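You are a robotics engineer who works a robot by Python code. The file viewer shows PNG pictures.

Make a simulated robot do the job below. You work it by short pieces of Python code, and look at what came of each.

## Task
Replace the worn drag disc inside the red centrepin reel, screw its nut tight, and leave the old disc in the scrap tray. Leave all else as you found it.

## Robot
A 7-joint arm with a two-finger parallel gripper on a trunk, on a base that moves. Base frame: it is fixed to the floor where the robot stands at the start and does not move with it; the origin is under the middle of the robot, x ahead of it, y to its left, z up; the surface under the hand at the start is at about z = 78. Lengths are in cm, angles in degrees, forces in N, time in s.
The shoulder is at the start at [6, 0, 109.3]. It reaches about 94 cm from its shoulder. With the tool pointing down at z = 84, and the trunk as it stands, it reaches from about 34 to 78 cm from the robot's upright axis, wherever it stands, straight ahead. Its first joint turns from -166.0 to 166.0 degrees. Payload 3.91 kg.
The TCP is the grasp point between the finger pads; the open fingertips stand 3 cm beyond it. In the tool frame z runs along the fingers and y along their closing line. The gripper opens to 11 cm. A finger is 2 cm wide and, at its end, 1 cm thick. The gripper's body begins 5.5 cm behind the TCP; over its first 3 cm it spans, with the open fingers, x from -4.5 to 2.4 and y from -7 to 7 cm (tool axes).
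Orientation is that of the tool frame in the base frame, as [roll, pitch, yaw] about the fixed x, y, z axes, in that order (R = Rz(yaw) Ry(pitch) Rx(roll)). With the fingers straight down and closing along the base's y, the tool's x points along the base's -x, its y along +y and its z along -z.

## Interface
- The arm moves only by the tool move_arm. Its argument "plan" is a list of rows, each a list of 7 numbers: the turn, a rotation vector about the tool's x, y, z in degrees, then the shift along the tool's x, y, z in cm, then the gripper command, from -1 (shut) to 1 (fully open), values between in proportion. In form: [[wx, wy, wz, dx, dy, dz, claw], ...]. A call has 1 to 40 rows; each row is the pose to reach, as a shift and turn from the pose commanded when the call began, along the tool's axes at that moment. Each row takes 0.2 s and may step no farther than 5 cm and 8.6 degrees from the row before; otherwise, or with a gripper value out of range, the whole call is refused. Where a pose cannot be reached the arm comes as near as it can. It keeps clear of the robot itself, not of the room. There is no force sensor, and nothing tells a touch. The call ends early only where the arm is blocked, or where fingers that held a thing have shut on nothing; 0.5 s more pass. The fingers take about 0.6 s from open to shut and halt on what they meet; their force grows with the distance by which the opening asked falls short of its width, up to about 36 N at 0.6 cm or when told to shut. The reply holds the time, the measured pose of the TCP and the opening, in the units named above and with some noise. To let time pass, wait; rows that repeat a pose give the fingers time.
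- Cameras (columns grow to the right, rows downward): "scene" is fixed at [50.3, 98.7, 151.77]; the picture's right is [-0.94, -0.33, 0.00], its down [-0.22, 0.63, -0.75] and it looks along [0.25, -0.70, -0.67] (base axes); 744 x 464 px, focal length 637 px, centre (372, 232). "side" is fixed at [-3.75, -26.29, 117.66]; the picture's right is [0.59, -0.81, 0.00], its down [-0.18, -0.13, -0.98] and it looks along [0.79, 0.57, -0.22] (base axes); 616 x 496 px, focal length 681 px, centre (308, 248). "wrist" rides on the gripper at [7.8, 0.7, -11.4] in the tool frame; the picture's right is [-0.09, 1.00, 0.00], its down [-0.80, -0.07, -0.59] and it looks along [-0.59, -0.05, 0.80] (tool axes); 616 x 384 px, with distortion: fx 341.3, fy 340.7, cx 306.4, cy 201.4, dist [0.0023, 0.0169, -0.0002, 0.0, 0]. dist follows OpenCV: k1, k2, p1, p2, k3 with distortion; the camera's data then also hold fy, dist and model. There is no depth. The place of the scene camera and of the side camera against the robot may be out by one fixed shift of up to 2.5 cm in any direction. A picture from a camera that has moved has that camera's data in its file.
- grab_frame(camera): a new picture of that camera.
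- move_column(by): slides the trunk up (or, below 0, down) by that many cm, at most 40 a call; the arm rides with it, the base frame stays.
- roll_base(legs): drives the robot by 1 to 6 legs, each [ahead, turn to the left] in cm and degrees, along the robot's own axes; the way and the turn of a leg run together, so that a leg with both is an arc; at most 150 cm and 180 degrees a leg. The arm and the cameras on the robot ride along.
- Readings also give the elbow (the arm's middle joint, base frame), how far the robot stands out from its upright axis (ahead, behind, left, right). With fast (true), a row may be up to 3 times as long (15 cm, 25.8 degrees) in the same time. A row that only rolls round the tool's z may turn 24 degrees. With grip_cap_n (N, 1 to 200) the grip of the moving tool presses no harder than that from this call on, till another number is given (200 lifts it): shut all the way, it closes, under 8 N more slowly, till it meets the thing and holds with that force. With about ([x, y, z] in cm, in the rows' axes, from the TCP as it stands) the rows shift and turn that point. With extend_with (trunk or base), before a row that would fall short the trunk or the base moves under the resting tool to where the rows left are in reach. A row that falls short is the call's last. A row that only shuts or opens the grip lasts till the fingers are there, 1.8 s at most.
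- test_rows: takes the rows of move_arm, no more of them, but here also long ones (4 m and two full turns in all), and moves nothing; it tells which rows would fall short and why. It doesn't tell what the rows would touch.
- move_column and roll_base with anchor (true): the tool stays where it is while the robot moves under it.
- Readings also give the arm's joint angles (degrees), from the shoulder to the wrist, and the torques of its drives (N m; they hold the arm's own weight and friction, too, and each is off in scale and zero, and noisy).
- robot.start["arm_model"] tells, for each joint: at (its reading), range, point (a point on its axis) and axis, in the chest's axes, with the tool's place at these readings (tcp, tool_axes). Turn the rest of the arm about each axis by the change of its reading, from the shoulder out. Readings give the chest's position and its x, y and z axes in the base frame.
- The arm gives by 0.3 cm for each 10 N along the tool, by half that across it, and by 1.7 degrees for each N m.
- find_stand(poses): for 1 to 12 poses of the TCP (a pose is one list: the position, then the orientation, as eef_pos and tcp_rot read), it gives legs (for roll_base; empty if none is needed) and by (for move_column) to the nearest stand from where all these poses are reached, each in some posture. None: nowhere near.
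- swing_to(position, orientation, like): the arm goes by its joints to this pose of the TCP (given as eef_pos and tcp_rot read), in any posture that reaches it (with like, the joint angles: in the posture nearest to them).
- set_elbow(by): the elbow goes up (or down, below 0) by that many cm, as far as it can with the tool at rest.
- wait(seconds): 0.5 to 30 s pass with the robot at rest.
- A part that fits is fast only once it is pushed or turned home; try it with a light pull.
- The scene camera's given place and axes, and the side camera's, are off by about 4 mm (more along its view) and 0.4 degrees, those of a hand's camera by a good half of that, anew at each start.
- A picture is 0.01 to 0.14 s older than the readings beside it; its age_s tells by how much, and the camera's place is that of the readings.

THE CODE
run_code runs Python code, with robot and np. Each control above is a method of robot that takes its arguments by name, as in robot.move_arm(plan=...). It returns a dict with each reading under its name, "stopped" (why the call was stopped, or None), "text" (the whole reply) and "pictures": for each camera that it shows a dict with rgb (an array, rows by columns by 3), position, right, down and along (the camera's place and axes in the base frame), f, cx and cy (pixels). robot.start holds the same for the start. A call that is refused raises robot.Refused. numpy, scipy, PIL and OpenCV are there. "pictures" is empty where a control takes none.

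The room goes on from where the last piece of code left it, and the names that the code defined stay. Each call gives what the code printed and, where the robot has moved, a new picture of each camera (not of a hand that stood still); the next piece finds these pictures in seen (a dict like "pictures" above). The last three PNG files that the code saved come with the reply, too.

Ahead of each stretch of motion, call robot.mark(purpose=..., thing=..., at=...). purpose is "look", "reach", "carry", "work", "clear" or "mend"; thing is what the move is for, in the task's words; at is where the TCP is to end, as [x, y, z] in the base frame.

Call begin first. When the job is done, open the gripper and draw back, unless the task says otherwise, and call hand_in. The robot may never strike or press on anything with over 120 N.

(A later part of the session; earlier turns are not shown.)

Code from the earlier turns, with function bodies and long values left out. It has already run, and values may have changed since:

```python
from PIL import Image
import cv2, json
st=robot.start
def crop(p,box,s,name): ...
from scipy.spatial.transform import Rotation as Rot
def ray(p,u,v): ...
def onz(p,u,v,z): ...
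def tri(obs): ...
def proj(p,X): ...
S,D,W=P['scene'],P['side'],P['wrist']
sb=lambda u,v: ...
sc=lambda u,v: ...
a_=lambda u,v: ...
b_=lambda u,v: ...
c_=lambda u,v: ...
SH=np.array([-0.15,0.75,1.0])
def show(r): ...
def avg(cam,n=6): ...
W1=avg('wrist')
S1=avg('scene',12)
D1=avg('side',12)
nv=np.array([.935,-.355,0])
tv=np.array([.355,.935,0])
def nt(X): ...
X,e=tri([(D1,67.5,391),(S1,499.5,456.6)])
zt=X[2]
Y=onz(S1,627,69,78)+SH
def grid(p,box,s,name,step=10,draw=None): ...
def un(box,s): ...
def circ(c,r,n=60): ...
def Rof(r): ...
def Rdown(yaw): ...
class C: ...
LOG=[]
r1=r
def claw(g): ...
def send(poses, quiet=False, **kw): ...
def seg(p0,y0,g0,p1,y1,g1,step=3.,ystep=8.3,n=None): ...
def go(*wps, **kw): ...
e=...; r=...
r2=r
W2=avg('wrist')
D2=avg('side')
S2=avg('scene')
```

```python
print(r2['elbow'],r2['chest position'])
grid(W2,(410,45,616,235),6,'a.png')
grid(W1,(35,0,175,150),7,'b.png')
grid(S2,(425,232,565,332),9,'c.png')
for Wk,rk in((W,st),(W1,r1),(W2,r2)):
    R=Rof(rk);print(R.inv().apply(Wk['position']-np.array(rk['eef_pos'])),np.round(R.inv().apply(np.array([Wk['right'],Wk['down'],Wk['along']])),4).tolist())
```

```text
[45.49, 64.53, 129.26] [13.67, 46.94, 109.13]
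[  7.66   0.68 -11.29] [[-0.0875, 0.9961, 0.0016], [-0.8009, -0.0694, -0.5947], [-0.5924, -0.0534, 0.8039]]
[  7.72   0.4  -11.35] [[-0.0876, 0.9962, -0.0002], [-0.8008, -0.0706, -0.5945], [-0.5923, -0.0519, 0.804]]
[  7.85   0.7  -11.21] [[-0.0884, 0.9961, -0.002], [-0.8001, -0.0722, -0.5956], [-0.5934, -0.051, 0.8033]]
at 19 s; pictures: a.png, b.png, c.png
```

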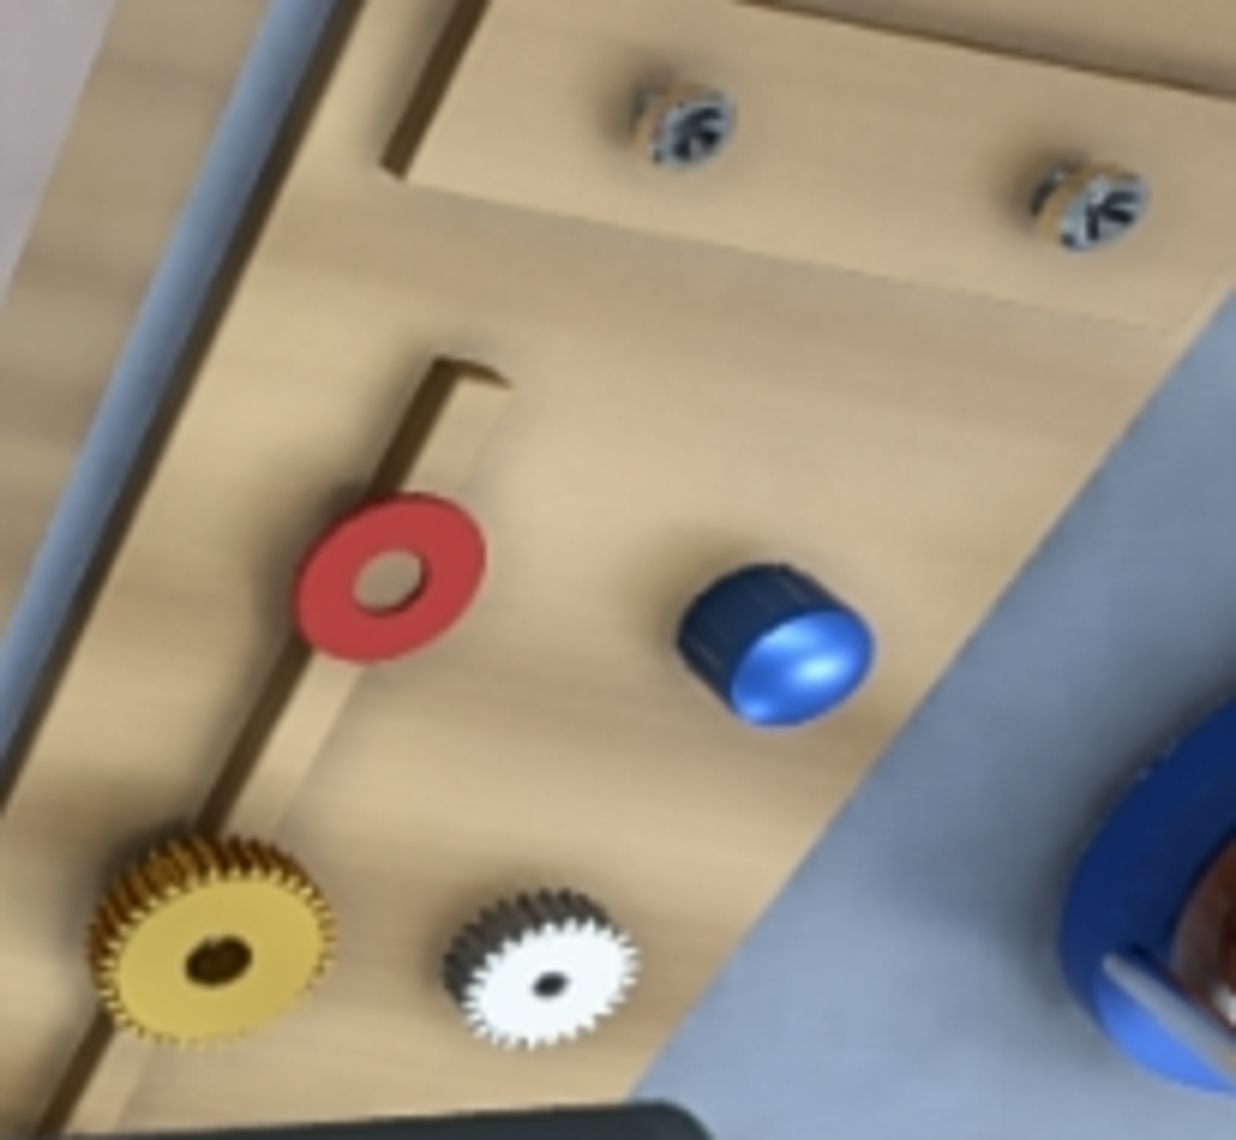

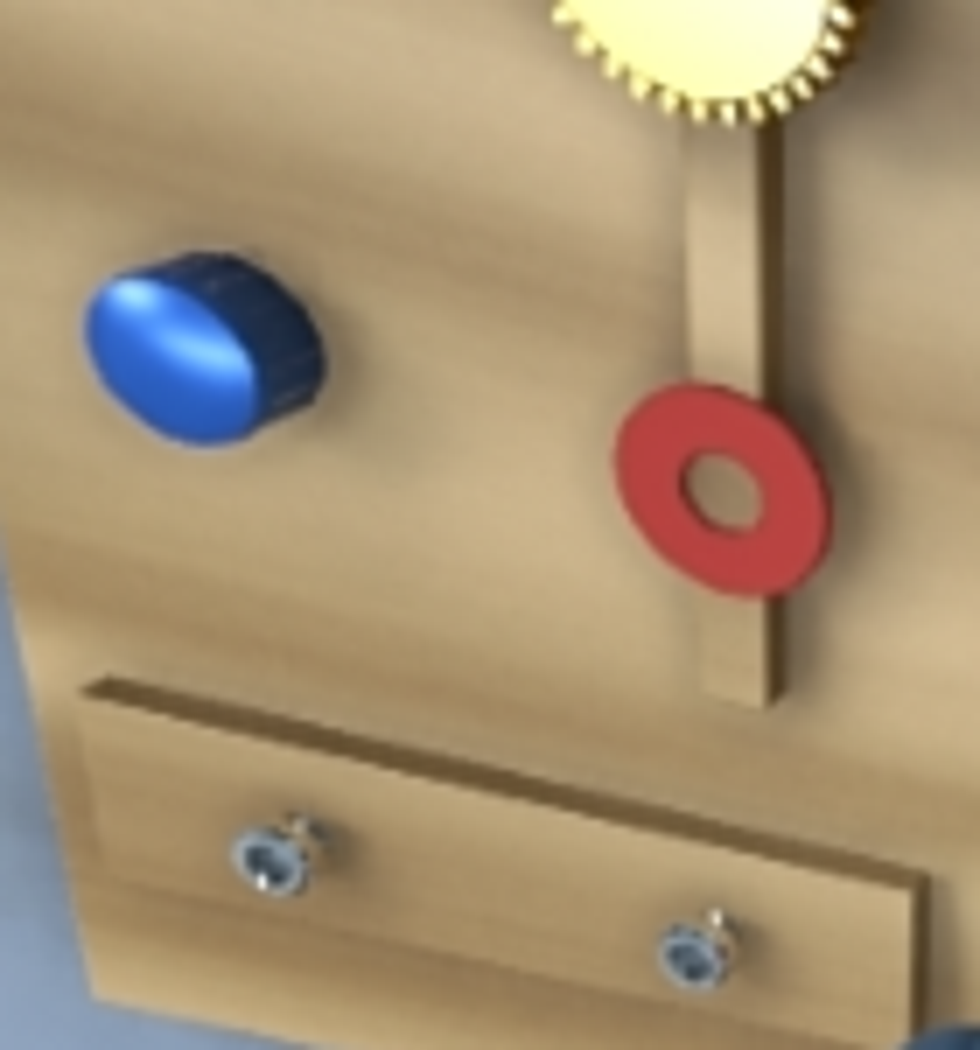

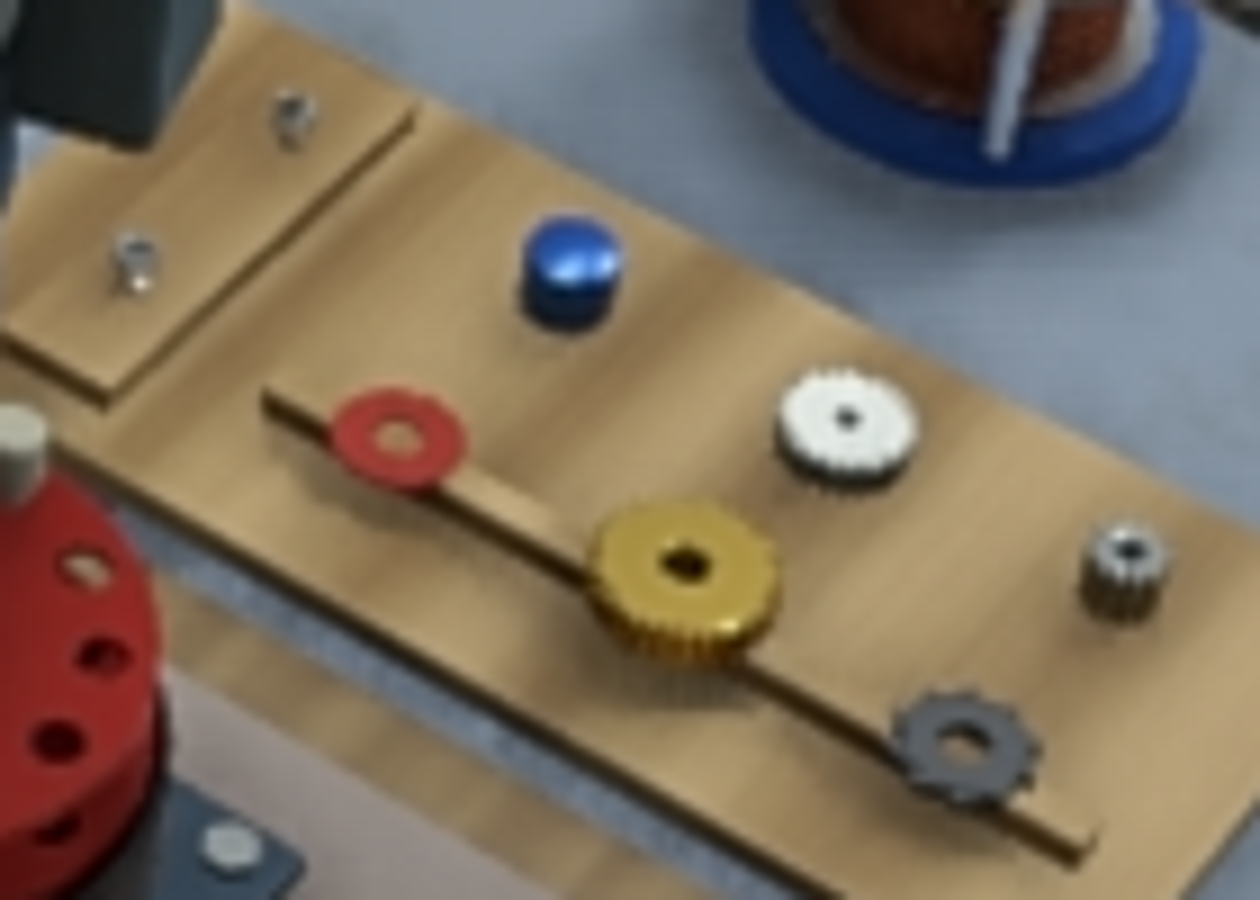

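```python
from scipy.optimize import least_squares
print(W2['position'],seen['wrist']['position'],{k:v['position'] for k,v in r2['pictures'].items()})
OBS=[] # (view,name,u,v,sigma)
def add(view,box,s,d,sig=0.35):
    f=un(box,s)
    for n,uv in d.items(): OBS.append((view,n,*f(*uv),sig))
add('W1',(210,35),6,dict(h0=(330,553),h1=(467,478),h2=(632,478),h3=(768,553),h4=(837,679),h6=(746,915),h7=(621,974),h8=(481,974),h9=(356,915),h10=(276,809),b1=(266,172),b2=(964,365),b3=(153,823),kA=(247,736),kB=(838,873)))
add('W1',(35,0),7,dict(rw=(722,492),s1=(269,862),s2=(692,958),cap=(172,361)))
add('W1',(470,20),5,dict(ww=(407,950),hex=(367,653),gear=(665,735)),.5)
add('W2',(190,20),5,dict(h6=(273,337),h7=(415,232),h8=(600,219),h9=(763,302),h10=(852,445),h1=(638,802),h2=(489,811),kB=(190,547)))
add('W2',(410,45),6,dict(rw=(391,581),bg=(218,961),wg=(549,985),cap=(803,666),s2=(695,129),s1=(1106,211)))
add('W0',(280,20),4,dict(post1=(858,467),post2=(1145,549),shaft=(1312,440),cap=(1292,540),s2=(1288,780),s1=(1124,741)),.6)
add('S',(338,270),10,dict(h4=(686,511),h3=(824,503),h2=(934,443),h6=(476,381),h7=(463,278),h8=(521,189),h9=(624,137),b1=(1127,558),b2=(702,994)))
add('S',(370,245),12,dict(h1=(797,717),h0=(773,595),kA=(680,412),kB=(292,772)))
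add('S',(425,232),9,dict(rw=(399,435),bg=(685,563),wg=(847,417),cap=(572,252),s2=(136,249),s1=(293,103),pin=(1130,551)))
add('S',(420,120),5,dict(post1=(613,358),post2=(521,446),shaft=(686,338)),.5)
add('S',(200,250),4,dict(ww=(212,820),hex=(469,815)),.5)
add('D',(170,298),10,dict(h0=(488,371),h1=(357,361),h2=(270,330),h3=(250,289),h4=(296,246),h10=(720,321),h9=(760,279),h8=(731,238),h7=(645,211),b1=(425,917),b2=(130,675),b3=(1108,750),kA=(620,252),kB=(395,117)))
add('D',(260,370),5,dict(post1=(463,268),post2=(297,157),shaft=(243,60),cap=(120,230),s2=(207,98)),.5)
add('D',(80,260),5,dict(rw=(909,716),bg=(706,742)),.5)
add('D',(55,270),8,dict(ww=(886,343),hex=(720,460),gear=(620,370)),.5)
# finger features: (view, reading key, tool point, u,v)
FING=[('D',(180,270),12,'W2',(0,2.3,3),(643,420)),('D',(180,270),12,'W2',(0,-2.3,3),(386,348)),('S',(370,245),12,'W2',(0,-2.8,3),(390,598)),('S',(338,270),10,'W1',(0,6.5,3),(958,357))]
VIEWS={'W0':(W,st),'W1':(W1,r1),'W2':(W2,r2)}
MR=Rot.from_matrix(np.array([[-0.0875,0.9962,0.0],[-0.8008,-0.0704,-0.5948],[-0.5925,-0.052,0.8039]]).T);MP=np.array([7.78,0.68,-11.36])
def mkcam(base,pos,R):
    q={k:base[k] for k in('f','fy','cx','cy','dist','rgb') if k in base};M=R.as_matrix()
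    q.update(position=pos,right=M[:,0],down=M[:,1],along=M[:,2]);return q
def camR(p): return Rot.from_matrix(np.array([p['right'],p['down'],p['along']]).T)
def rv(x): return Rot.from_rotvec(x,degrees=True)
def BA():
    global CAM,PT,TOOL,mp,mr,HC
    names=sorted({o[1] for o in OBS if not(o[1][0]=='h' and o[1][1].isdigit())});vs=list(VIEWS)
    def unpack(x):
        cams={'S':mkcam(S,S['position']+x[0:3]+x[3:6],rv(x[6:9])*camR(S)),'D':mkcam(D,D['position']+x[0:3]+x[9:12],rv(x[12:15])*camR(D))}
        mp=MP+x[15:18];mr=rv(x[18:21])*MR;hc=x[21:26];k=26;tools={}
        for v in vs:
            Wk,rk=VIEWS[v];R0=camR(Wk)*MR.inv();p0=(Wk['position']-R0.apply(MP)+np.array(rk['eef_pos']))/2
            p=p0+x[k:k+3];R=rv(x[k+3:k+6])*R0;k+=6;tools[v]=(p,R);cams[v]=mkcam(Wk,p+R.apply(mp),R*mr)
        pts={n:x[k+3*i:k+3*i+3] for i,n in enumerate(names)}
        for i in range(12):
            a=np.radians(hc[4]-30*i);pts['h%d'%i]=hc[:3]+hc[3]*np.array([np.cos(a),np.sin(a),0])
        return cams,pts,tools,mp,mr,hc
    def res(x):
        cams,pts,tools,mp,mr,hc=unpack(x)
        out=[x[0:3]/2,x[3:6]/.5,x[6:9]/.4,x[9:12]/.5,x[12:15]/.4,x[15:18]/.2,x[18:21]/.25]
        for i in range(len(vs)): out+=[x[26+6*i:29+6*i]/.07,x[29+6*i:32+6*i]/.1]
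        for v in cams:
            ob=[o for o in OBS if o[0]==v]
            if ob: out.append(((np.atleast_2d(proj(cams[v],[pts[o[1]] for o in ob]))-[o[2:4] for o in ob])/np.array([o[4] for o in ob])[:,None]).ravel())
        for v,box,s,k,tp,uv in FING:
            p,R=tools[k];out.append((proj(cams[v],p+R.apply(tp))-un(box,s)(*uv))/.7)
        return np.concatenate(out)
    raw={'S':dict(S,position=S['position']+SH),'D':dict(D,position=D['position']+SH),**{v:VIEWS[v][0] for v in vs}}
    x0=np.concatenate([SH,np.zeros(18),[65.3,40.6,85.6,3.7,225],np.zeros(6*len(vs))]+[tri([(raw[o[0]],o[2],o[3]) for o in OBS if o[1]==n])[0] for n in names])
    s=least_squares(res,x0,loss='soft_l1');CAM,PT,TOOL,mp,mr,HC=unpack(s.x)
    sd=np.sqrt(np.diag(np.linalg.inv(s.jac.T@s.jac)))
    print('rms',np.sqrt(np.mean(s.fun**2)),'max',np.abs(s.fun).max());print('fixed',s.x[:15]);print('mount',s.x[15:21],'sd',sd[15:21]);print('holes',HC,sd[21:26])
    for i,v in enumerate(vs): print(v,TOOL[v][0],s.x[26+6*i:32+6*i])
BA()
print({k:v for k,v in PT.items() if k[0] in 'bk'})
def toolcam(p): return mkcam(p,mp,mr)
f=un((190,20),5)
print('finger corners',onz(toolcam(W2),*f(352,603),3),onz(toolcam(W2),*f(755,572),3))
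```

```text
[ 73.13  39.   103.7 ] [ 73.13  39.   103.7 ] {}
code13:58: RuntimeWarning: invalid value encountered in sqrt
  sd=np.sqrt(np.diag(np.linalg.inv(s.jac.T@s.jac)))
rms 0.33643451611108965 max 1.4576310246516186
fixed [ 0.09  1.13  0.76 -0.01 -0.12 -0.02 -0.04  0.13 -0.25  0.01  0.19  0.07
  0.07  0.05 -0.12]
mount [ 0.15  0.22 -0.19 -0.09  0.04 -0.08] sd [0.07 0.06 0.09 0.09 0.13 0.12]
holes [ 65.13  40.83  85.69   3.69 218.98] [0.05 0.05 0.08 0.01 0.15]
W0 [46.83 -4.44 96.96] [ 0.01 -0.    0.02  0.03 -0.04 -0.04]
W1 [60.31 41.42 97.  ] [-0.01 -0.01 -0.   -0.01  0.03  0.06]
W2 [65.41 40.46 92.4 ] [ 0.    0.01 -0.02  0.01 -0.02 -0.01]
{'b1': array([59.56, 37.41, 78.74]), 'b2': array([63.27, 47.09, 78.75]), 'b3': array([69.83, 33.45, 78.65]), 'bg': array([53.56, 30.12, 80.34]), 'kA': array([63.79, 37.37, 87.21]), 'kB': array([66.45, 44.27, 87.21])}
finger corners [ 0.96 -1.86  3.  ] [0.95 1.9  3.  ]
at 19 s; pictures: none, as the robot has not moved
```

```python
AX=np.array([65.13,40.83])
def rz(cam,u,v,r,near=True,ax=None):
    # height at which pixel ray meets a cylinder of radius r round the axis
    ax=AX if ax is None else ax
    o,d=ray(cam,u,v);a=d[:2]@d[:2];b=(o[:2]-ax)@d[:2];c=(o[:2]-ax)@(o[:2]-ax)-r*r
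    t=(-b+(-1 if near else 1)*np.sqrt(max(b*b-a*c,0)))/a;return round((o+t*d)[2],2)
def rad(cam,u,v,ax=None):
    ax=AX if ax is None else ax
    o,d=ray(cam,u,v);t=-(o[:2]-ax)@d[:2]/(d[:2]@d[:2]);X=o+t*d;return round(np.linalg.norm(X[:2]-ax),2),round(X[2],2)
f=un((180,270),12);cD=CAM['D']
print('nut r',rad(cD,*f(388,550)),rad(cD,*f(582,550)),'hub',rad(cD,*f(374,640)),'flange',rad(cD,*f(110,700)),rad(cD,*f(868,665)),'cage',rad(cD,*f(85,900)))
print('nut top edge',rz(cD,*f(485,530),1.15),'nut bottom',rz(cD,*f(485,614),1.2),'hub bottom',rz(cD,*f(485,708),1.35),'dome',rad(cD,*f(485,458)),'flange low',rz(cD,*f(490,834),4.6),'lower flange',rz(cD,*f(490,985),4.6),'cage rim',rz(cD,*f(490,1010),5.0))
f1=un((170,298),10);print('cage bottom',rz(cD,*f1(480,700),5.0),'ped bottom',rz(cD,*f1(520,830),3.0))
f=un((190,20),5);c=CAM['W2']
for z in(87.9,88.0,88.1,88.2): print(z,[onz(c,*f(*uv),z)[:2]-AX for uv in[(420,640),(648,640),(535,538),(535,745)]])
print([rz(c,*f(*uv),r_) for uv,r_ in[((535,434),1.35),((535,480),1.35),((535,492),1.2)]])
```

```text
nut r (np.float64(1.14), np.float64(87.35)) (np.float64(1.19), np.float64(87.25)) hub (np.float64(1.34), np.float64(86.22)) flange (np.float64(4.51), np.float64(85.68)) (np.float64(4.61), np.float64(85.69)) cage (np.float64(4.91), np.float64(83.17))
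nut top edge 87.92 nut bottom 86.89 hub bottom 85.76 dome (np.float64(0.06), np.float64(88.46)) flange low 85.35 lower flange 83.5 cage rim 83.34
cage bottom 81.3 ped bottom 78.47
87.9 [array([0.17, 1.17]), array([-0.25, -1.18]), array([ 1.08, -0.23]), array([-1.3 ,  0.24])]
88.0 [array([0.22, 1.15]), array([-0.2 , -1.18]), array([ 1.13, -0.25]), array([-1.24,  0.22])]
88.1 [array([0.27, 1.13]), array([-0.14, -1.19]), array([ 1.17, -0.26]), array([-1.18,  0.21])]
88.2 [array([0.32, 1.11]), array([-0.09, -1.19]), array([ 1.22, -0.27]), array([-1.12,  0.19])]
[np.float64(85.7), np.float64(87.0), np.float64(86.95)]
at 19 s; pictures: none, as the robot has not moved
```

```python
C.p=TOOL['W2'][0].copy();C.R=TOOL['W2'][1];C.yaw=-5.2
def snap(n=4):
    return avg('wrist',n),avg('side',n),avg('scene',n)
def trio(w,d,s,wb=(190,20,420,250),db=(180,275,265,365),sb=(370,245,455,345)):
    grid(w,wb,max(1,1100//(wb[2]-wb[0])),'a.png');grid(d,db,max(1,900//(db[2]-db[0])),'b.png');grid(s,sb,max(1,800//(sb[2]-sb[0])),'c.png')
def toolpose(w,r):
    R0=camR(w)*MR.inv();return (w['position']-R0.apply(MP)+np.array(r['eef_pos']))/2,R0
def wcam(w,r):
    p,R=toolpose(w,r);return mkcam(w,p+R.apply(mp),R*mr)
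robot.mark(purpose='reach',thing='nut of the red centrepin reel',at=[*AX,90.1])
r=go(dict(p=[*AX,91.4],gap=3.2,yaw=-12,n=1),dict(p=[*AX,90.1],yaw=-20,n=2))
w,d,s=snap();W3,r3=w,r;print(toolpose(w,r)[0]);trio(w,d,s)
```

```text
t 20.3 stop None pos [64.8, 40.92, 90.25] err [-0.33  0.09  0.15] rerr [-0.19  0.07  0.2 ] gap 3.17 
   q [45.7, 58.1, -60.9, 103.9, 60.7, 58.0, 141.0] tq [-0.5, -18.38, -9.28, -3.3, -0.06, -0.06, -0.02]
[64.88 40.91 90.21]
at 20 s; pictures: scene, wrist, side, a.png, b.png, c.png
```

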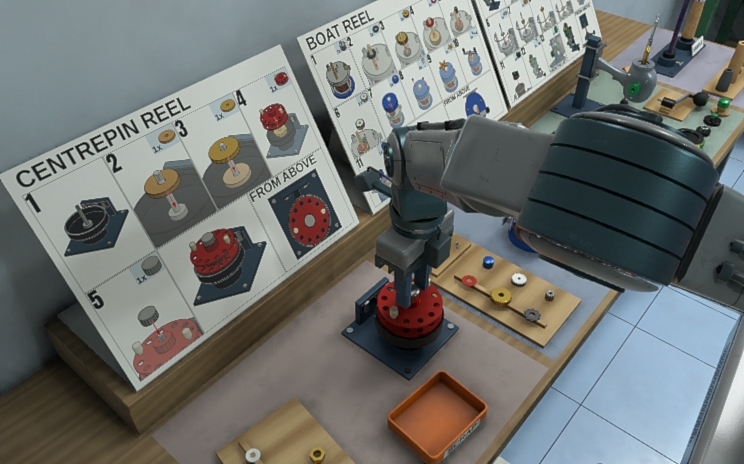

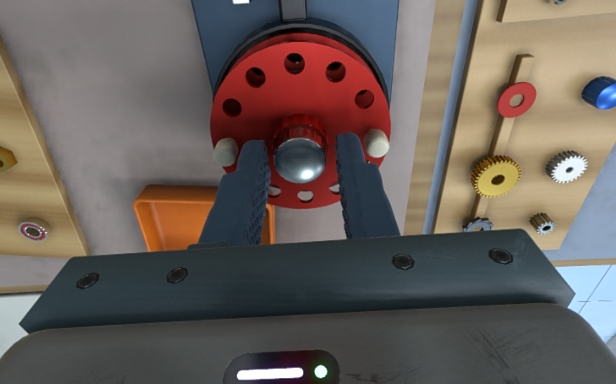

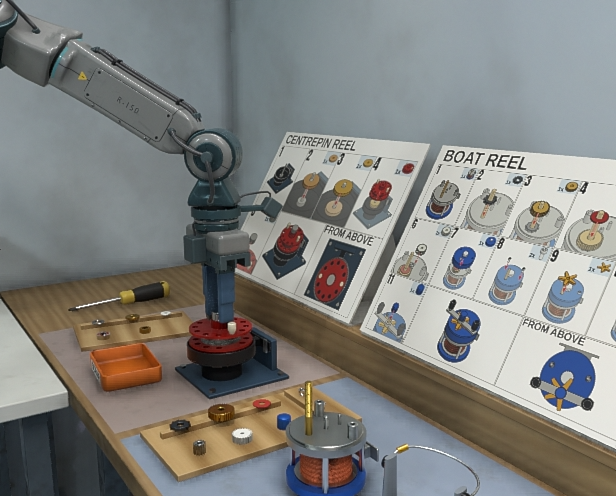

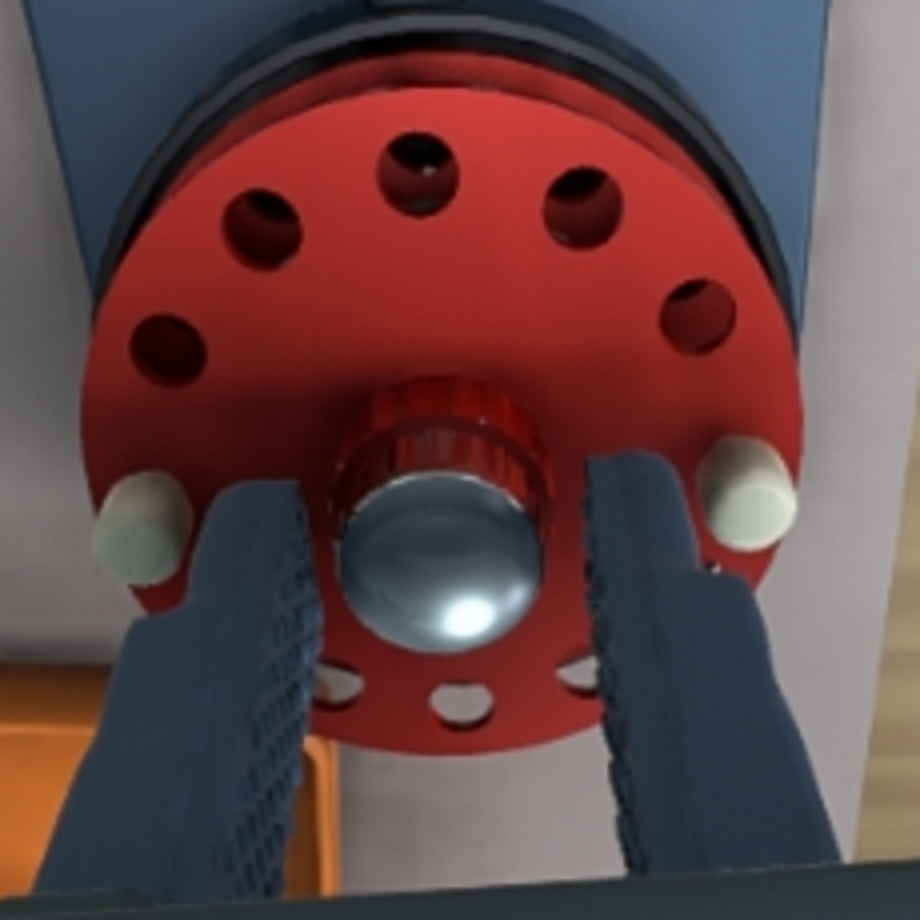

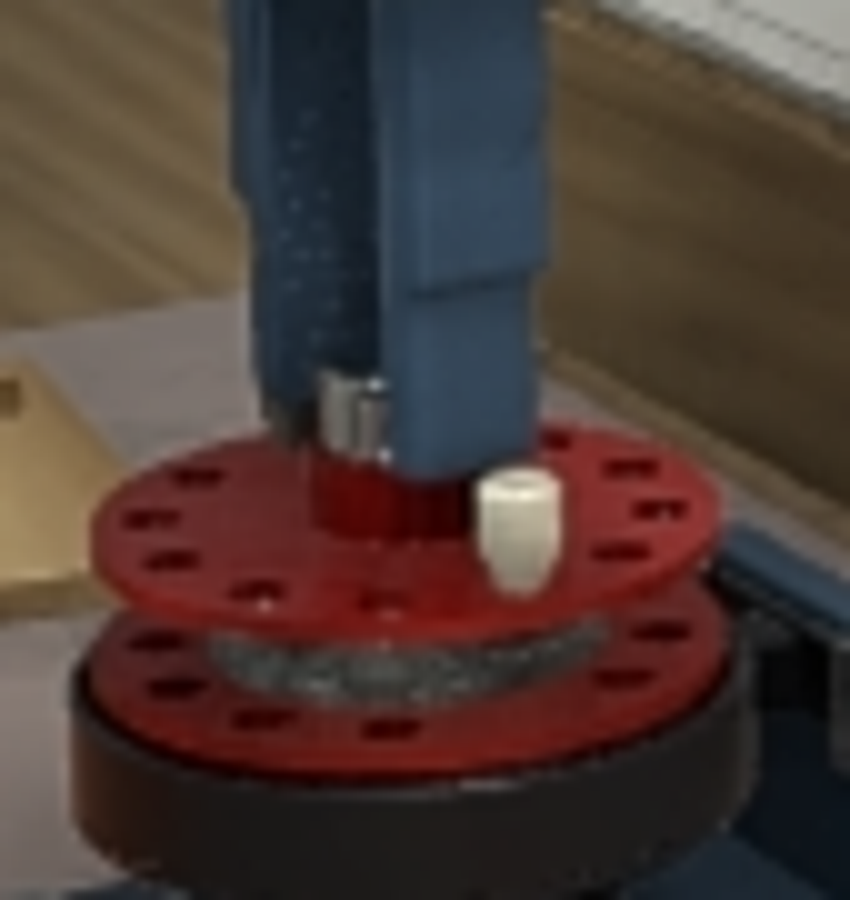

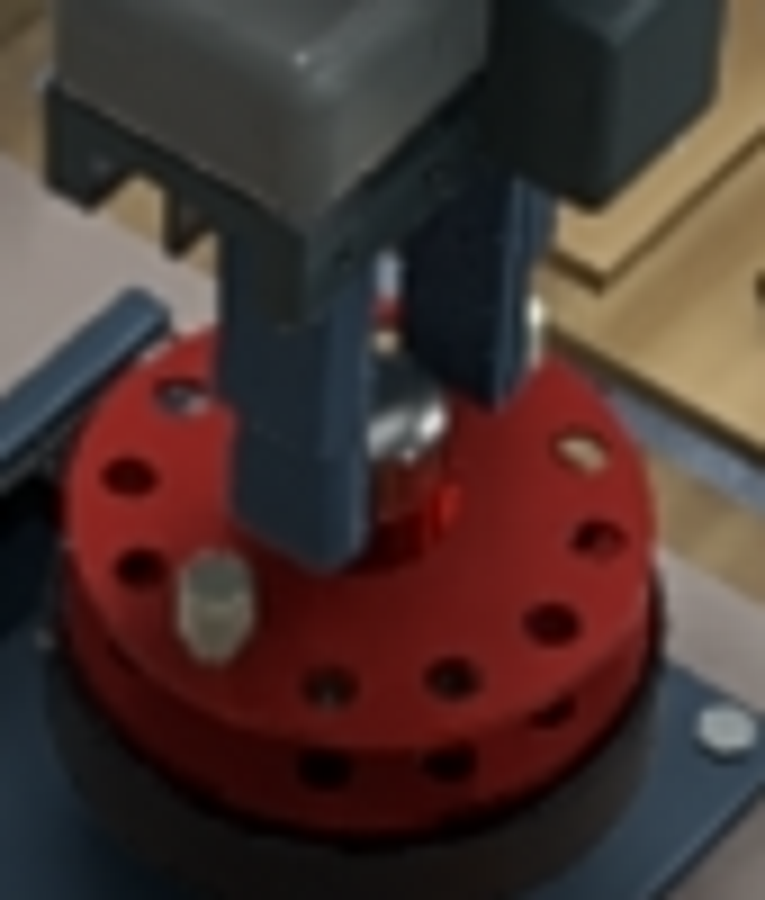

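```python
from scipy.ndimage import map_coordinates,gaussian_filter1d
def edges(cam,c,r,w=0.25,n=48,ch=None,sign=0,ang=None,R=None):
    # radial edge search in the circle's plane; returns 3D points, pixels, strengths
    img=cam['rgb'].astype(float);a=np.radians(np.linspace(*(ang or (0,360)),n,endpoint=False));rs=np.linspace(r-w,r+w,61);out=[];stg=[]
    for t in a:
        e=np.array([np.cos(t),np.sin(t),0]); e=e if R is None else R.apply(e)
        X=np.array(c)+rs[:,None]*e;q=proj(cam,X)
        if q.min()<1 or q[:,0].max()>img.shape[1]-2 or q[:,1].max()>img.shape[0]-2: continue
        pr=np.stack([map_coordinates(img[...,k],[q[:,1],q[:,0]],order=1) for k in range(3)],1)
        px=np.linalg.norm(q[-1]-q[0])/60
        g=gaussian_filter1d(pr,max(1,.6/px),axis=0,order=1,mode='nearest')/px
        sc_=np.linalg.norm(g,axis=1) if ch is None else (g@np.array(ch)*sign if sign else np.abs(g@np.array(ch)))
        i=np.argmax(sc_)
        if 1<i<59: out.append(X[i]);stg.append(sc_[i])
    out=np.array(out);return out,np.atleast_2d(proj(cam,out)),np.array(stg)
def fitc(cam,c,r,w=.25,fixr=False,it=2,minst=4,**kw):
    c=np.array(c,float)
    for k in range(it):
        X,q,sg=edges(cam,c,r,w,**kw);X,q=X[sg>minst],q[sg>minst]
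        s=least_squares(lambda x:np.r_[np.linalg.norm(X[:,:2]-x[:2],axis=1)-(r if fixr else x[2]),1e-4*(x[2]-r)],[*c[:2],r],loss='cauchy',f_scale=.02)
        c[:2]=s.x[:2];r=s.x[2];w=max(w*.6,.1)
    return c,r,int((np.abs(s.fun[:-1])<.04).sum()),q
def autoobs(view,w,r,items):
    cam=wcam(w,r);dr=[]
    for n,rr,kw in items:
        try:
            c,r_,ni,q=fitc(cam,PT[n],rr,**kw)
        except Exception as e: print(n,'fail');continue
        print(n,c-PT[n],round(r_,3),ni,end=' | ')
        if ni>28: OBS.append((view,n,*proj(cam,c),.25));dr.append((q,(0,255,0)))
    VIEWS[view]=(w,r);print();return dr
hk=dict(w=.25,ch=[1,-1,0],sign=1,it=3)
hk2=dict(w=.22,it=3)
dr=autoobs('W3',W3,r3,[(h,.45,hk) for h in('h6','h7','h8','h9','h10')]+[('rw',1.1,dict(ch=[1,-1,0],sign=-1)),('bg',.4,hk2),('wg',.22,dict(w=.2,it=3))])
add('W3',(190,20),4,dict(h2=(462,706),kA=(751,514),kB=(135,549)),.5)
f=un((190,20),4);print([f(*x) for x in[(168,351),(262,229),(419,174),(582,208),(698,316)]],[np.round(o[2:4],2) for o in OBS if o[0]=='W3'])
BA()
```

```text
h6 [-0.03  0.07  0.  ] 0.44 44 | h7 [-0.05  0.06  0.  ] 0.444 48 | h8 [-0.06  0.07  0.  ] 0.45 48 | h9 [-0.06  0.07  0.  ] 0.454 48 | h10 [-0.07  0.06  0.  ] 0.461 46 | rw [-0.04  0.09  0.  ] 1.193 48 | bg [-0.04  0.06  0.  ] 0.452 48 | wg [-0.02  0.05  0.  ] 0.226 48 | 
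[(231.625, 107.375), (255.125, 76.875), (294.375, 63.125), (335.125, 71.625), (364.125, 98.625)] [array([231.6 , 106.99]), array([255.16,  77.09]), array([294.06,  63.32]), array([335.38,  71.92]), array([364.11,  98.96]), array([515.97, 100.09]), array([497.55, 179.49]), array([568.76, 169.4 ]), array([305.12, 196.12]), array([377.38, 148.12]), array([223.38, 156.88])]
rms 0.3592857846223766 max 1.4745360913042305
fixed [ 0.04  1.14  0.76 -0.   -0.12 -0.01 -0.03  0.11 -0.24  0.    0.19  0.05
  0.07  0.02 -0.12]
mount [ 0.18  0.23 -0.19 -0.08 -0.   -0.09] sd [0.06 0.05 0.09 0.08 0.12 0.12]
holes [ 65.11  40.85  85.7    3.69 218.94] [0.05 0.05 0.08 0.01 0.14]
W0 [46.82 -4.44 96.96] [ 0.01  0.    0.02  0.03 -0.04 -0.04]
W1 [60.31 41.42 97.  ] [-0.01 -0.01 -0.01  0.    0.03  0.05]
W2 [65.38 40.49 92.41] [-0.02  0.04 -0.01  0.03 -0.04  0.01]
W3 [64.91 40.87 90.2 ] [ 0.03 -0.04 -0.    0.    0.03  0.  ]
at 20 s; pictures: none, as the robot has not moved
```

```python
AX=HC[:2].copy()
C.p=np.array([64.96,40.87,90.17])
robot.mark(purpose='reach',thing='nut of the red centrepin reel',at=[*AX,90.1])
r=go(dict(p=[*AX,90.1],gap=2.8,n=1),dict(gap=0,n=1))
w=avg('wrist');W4,r4=w,r;print(toolpose(w,r)[0])
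if 2.0<r['finger_gap']<2.5:
    robot.mark(purpose='work',thing='nut of the red centrepin reel',at=[*AX,90.1])
    r=go(dict(yaw=C.yaw+20,ystep=10),dict(yaw=C.yaw+280,ystep=23.9))
w,d,s=snap();W5,r5=w,r;print(toolpose(w,r)[0]);trio(w,d,s);grid(W4,(190,20,420,250),4,'c.png')
```

```text
t 20.9 stop None pos [65.05, 40.84, 90.26] err [-0.06 -0.01  0.16] rerr [-0.09  0.03  0.3 ] gap 2.31 
   q [45.9, 58.2, -60.7, 103.6, 60.7, 58.1, 141.1] tq [0.53, -17.4, -9.18, -4.12, 0.0, -0.75, -0.05]
[65.03 40.84 90.17]
t 24.0 stop None pos [65.19, 41.01, 90.31] err [0.08 0.16 0.21] rerr [-0.23 -0.16  0.4 ] gap 2.31 
   q [87.7, 39.1, 0.9, 103.5, -1.3, 37.2, -92.7] tq [0.16, -16.87, -1.19, -5.52, -0.33, -0.88, -0.05]
[65.2  41.   90.26]
at 24 s; pictures: scene, wrist, side, a.png, b.png, c.png
```

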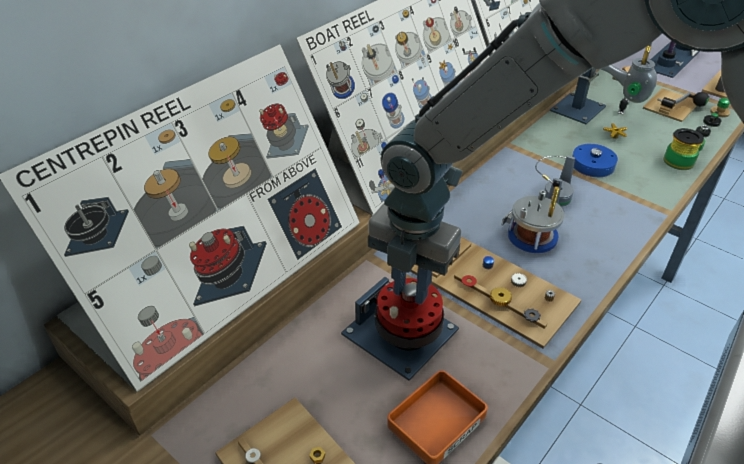

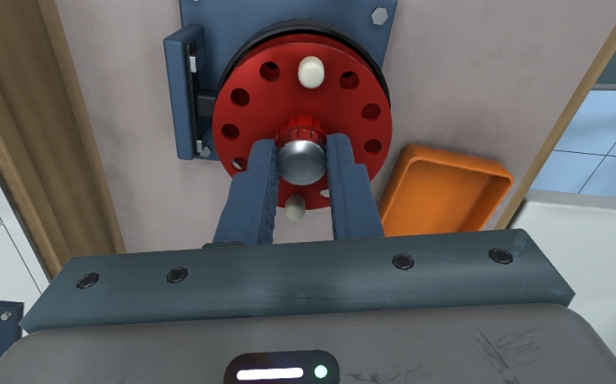

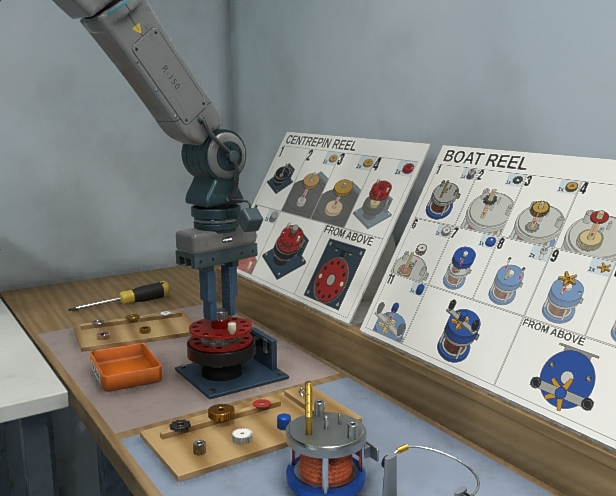

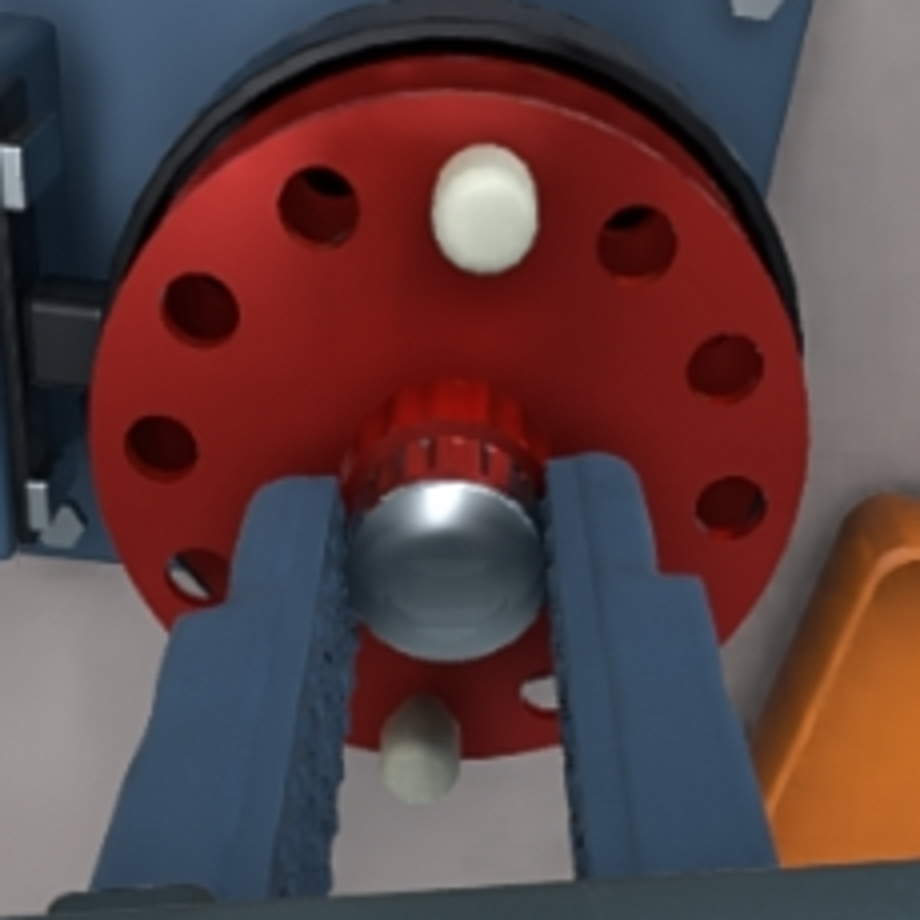

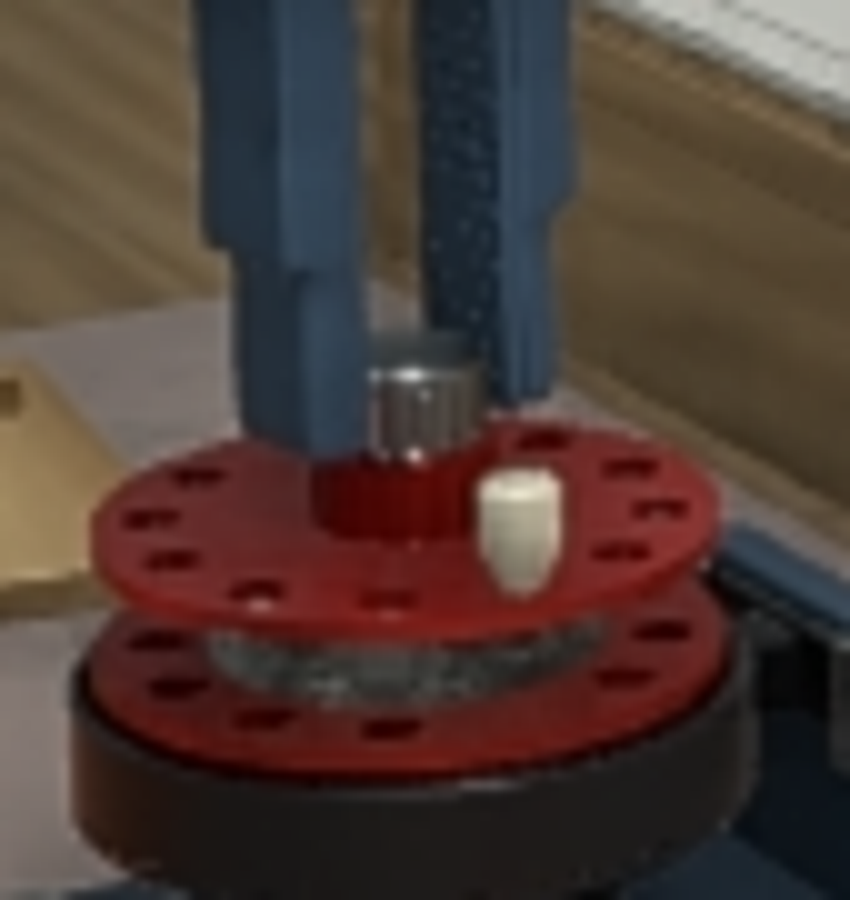

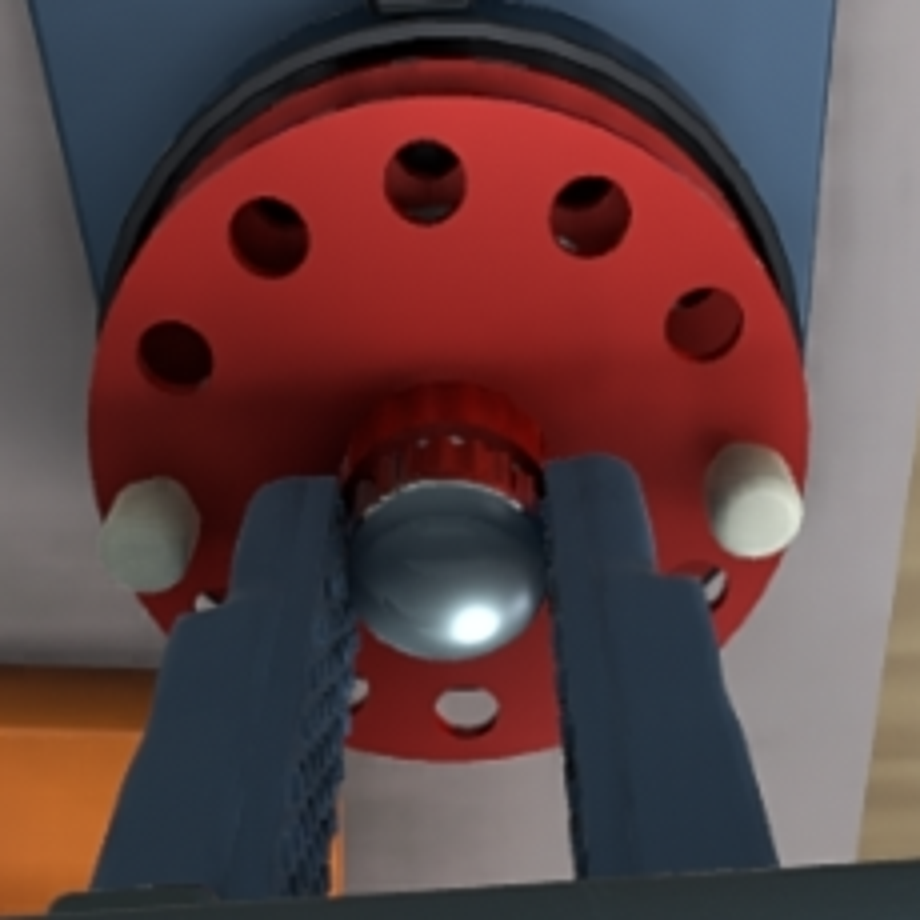

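```python
def holefit(w,r,hs=range(12),verbose=True):
    # pose of the tool from the spool's holes and rim (translation + yaw; tilt from the reading)
    cam=wcam(w,r);p0,R0=toolpose(w,r);ob=[]
    for i in hs:
        if i in(5,11): continue
        try: c,r_,ni,q=fitc(cam,PT['h%d'%i],.45,w=.35,ch=[1,-1,0],sign=1,it=3)
        except Exception: continue
        if ni>38 and abs(r_-.45)<.04: ob.append((PT['h%d'%i],proj(cam,c)))
    def mk(x):
        R=rv([0,0,x[3]])*R0;return mkcam(w,p0+x[:3]+R.apply(mp),R*mr)
    s=least_squares(lambda x:(proj(mk(x),[o[0] for o in ob])-[o[1] for o in ob]).ravel(),np.zeros(4))
    if verbose: print('n',len(ob),'tool',p0+s.x[:3],'corr',s.x,'rms',np.sqrt(np.mean(s.fun**2)).round(2))
    return p0+s.x[:3],mk(s.x)
for a in((W2,r2),(W3,r3),(W4,r4),(W5,r5)): holefit(*a)
robot.mark(purpose='work',thing='nut of the red centrepin reel',at=[*AX,90.5])
r=go(dict(yaw=C.yaw+95,ystep=23.9),dict(d=[0,0,.4],n=1))
w,d,s=snap();W6,r6=w,r;holefit(w,r);trio(w,d,s)
```

```text
n 7 tool [65.4  40.5  92.41] corr [-0.01  0.05 -0.01 -0.12] rms 0.13
n 6 tool [64.91 40.87 90.22] corr [ 0.04 -0.03  0.02 -0.01] rms 0.18
n 6 tool [65.02 40.91 90.2 ] corr [-0.01  0.07  0.03  0.06] rms 0.27
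n 5 tool [65.14 40.97 90.24] corr [-0.05 -0.03 -0.02 -0.11] rms 0.15
t 25.4 stop None pos [65.11, 40.99, 90.43] err [-0.    0.14 -0.07] rerr [-0.17  0.32  0.4 ] gap 2.31 
   q [109.2, 43.0, 29.9, 103.6, -30.9, 42.0, -164.0] tq [-0.91, -21.07, 3.5, -8.69, -0.44, -0.6, -0.02]
n 7 tool [65.03 40.89 90.28] corr [-0.01 -0.03 -0.05 -0.12] rms 0.15
at 25 s; pictures: scene, wrist, side, a.png, b.png, c.png
```

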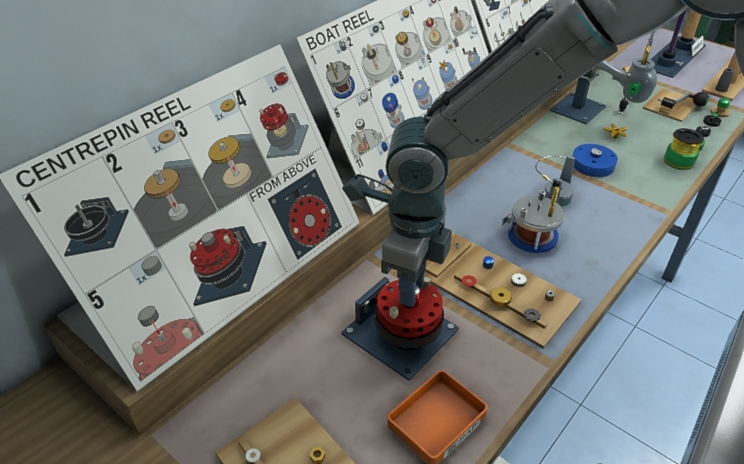

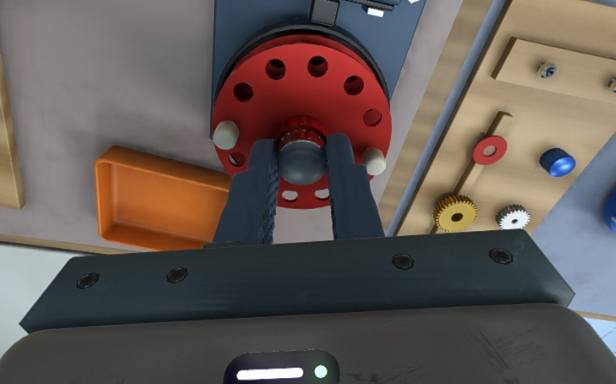

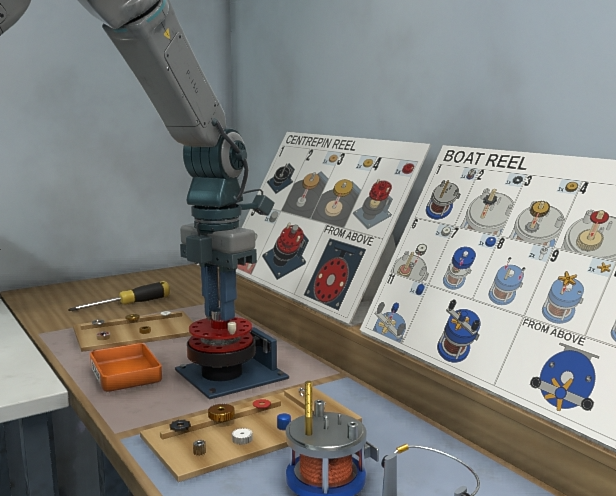

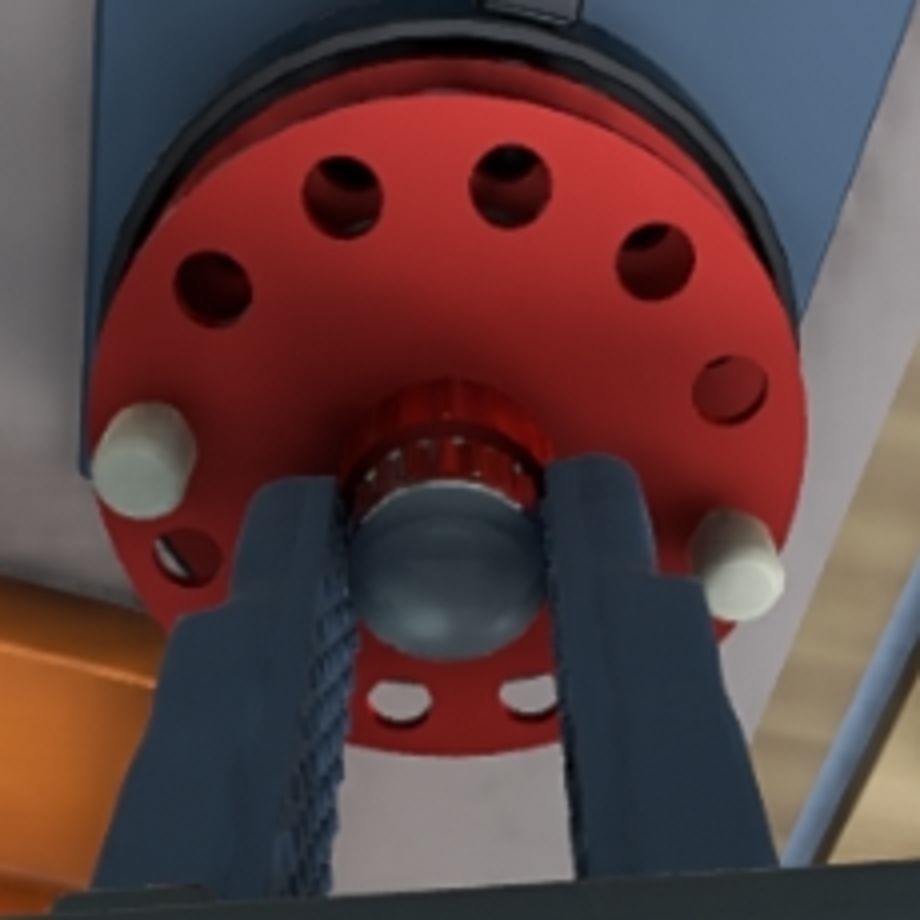

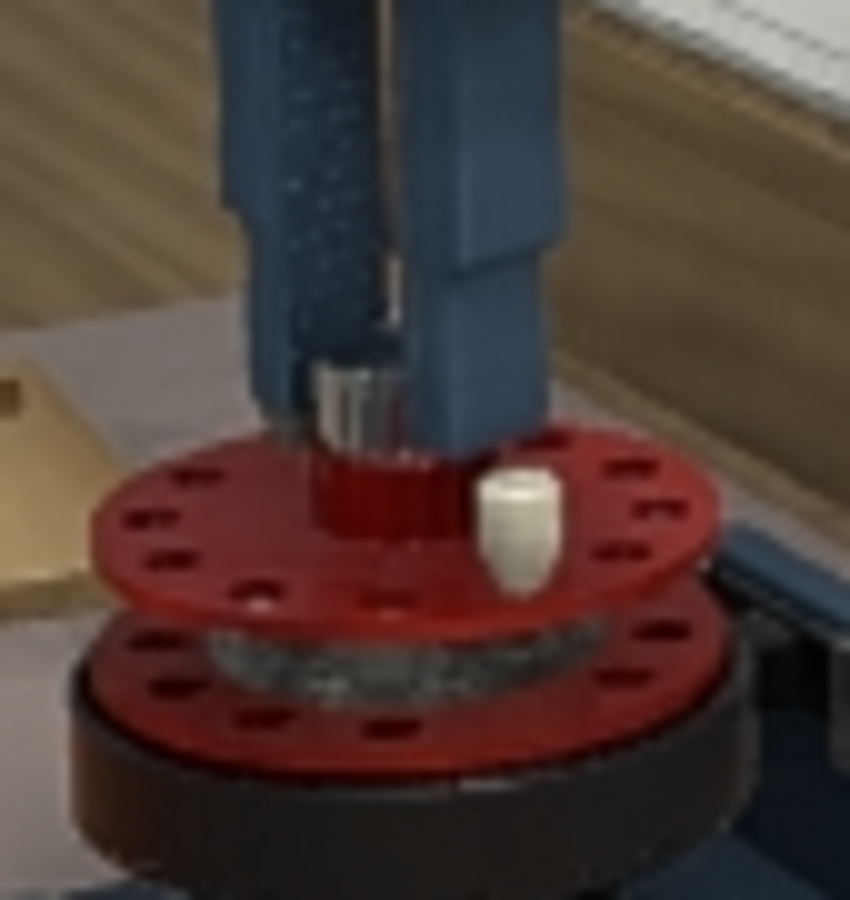

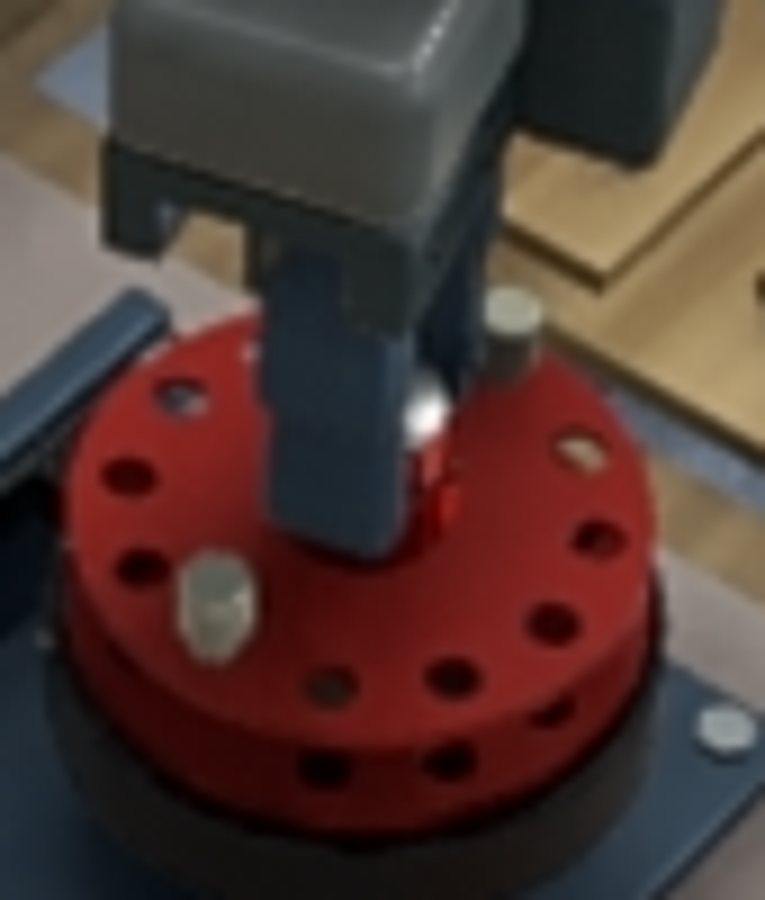

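```python
robot.mark(purpose='work',thing='nut of the red centrepin reel',at=[*AX,90.6])
r=go(dict(p=[*AX,90.17],gap=3.2,n=1),dict(n=1),dict(yaw=C.yaw-358,ystep=23.9))
w=avg('wrist');holefit(w,r)
r=go(dict(gap=0,n=1),dict(yaw=C.yaw+358,ystep=23.9),dict(d=[0,0,.45],n=1))
w,d,s=snap();W7,r7=w,r;holefit(w,r);trio(w,d,s)
```

```text
t 29.3 stop None pos [65.06, 40.72, 90.18] err [-0.05 -0.13  0.01] rerr [-0.4  -0.08 -0.  ] gap 3.18 
   q [50.4, 52.6, -52.2, 103.5, 52.6, 51.7, 129.4] tq [-0.74, -18.43, -7.57, -3.48, -0.13, -0.12, -0.06]
n 7 tool [65.13 40.81 90.19] corr [ 0.04  0.1   0.06 -0.15] rms 0.17
t 33.3 stop None pos [65.09, 40.73, 90.33] err [-0.02 -0.12 -0.29] rerr [-0.12 -0.19  0.8 ] gap 2.32 
   q [111.7, 43.8, 33.2, 103.6, -34.1, 42.7, -162.1] tq [1.71, -23.29, 3.7, -6.9, -0.64, 0.5, -0.09]
n 6 tool [65.17 40.87 90.27] corr [ 0.04  0.09  0.   -0.24] rms 0.15
at 33 s; pictures: scene, wrist, side, a.png, b.png, c.png
```

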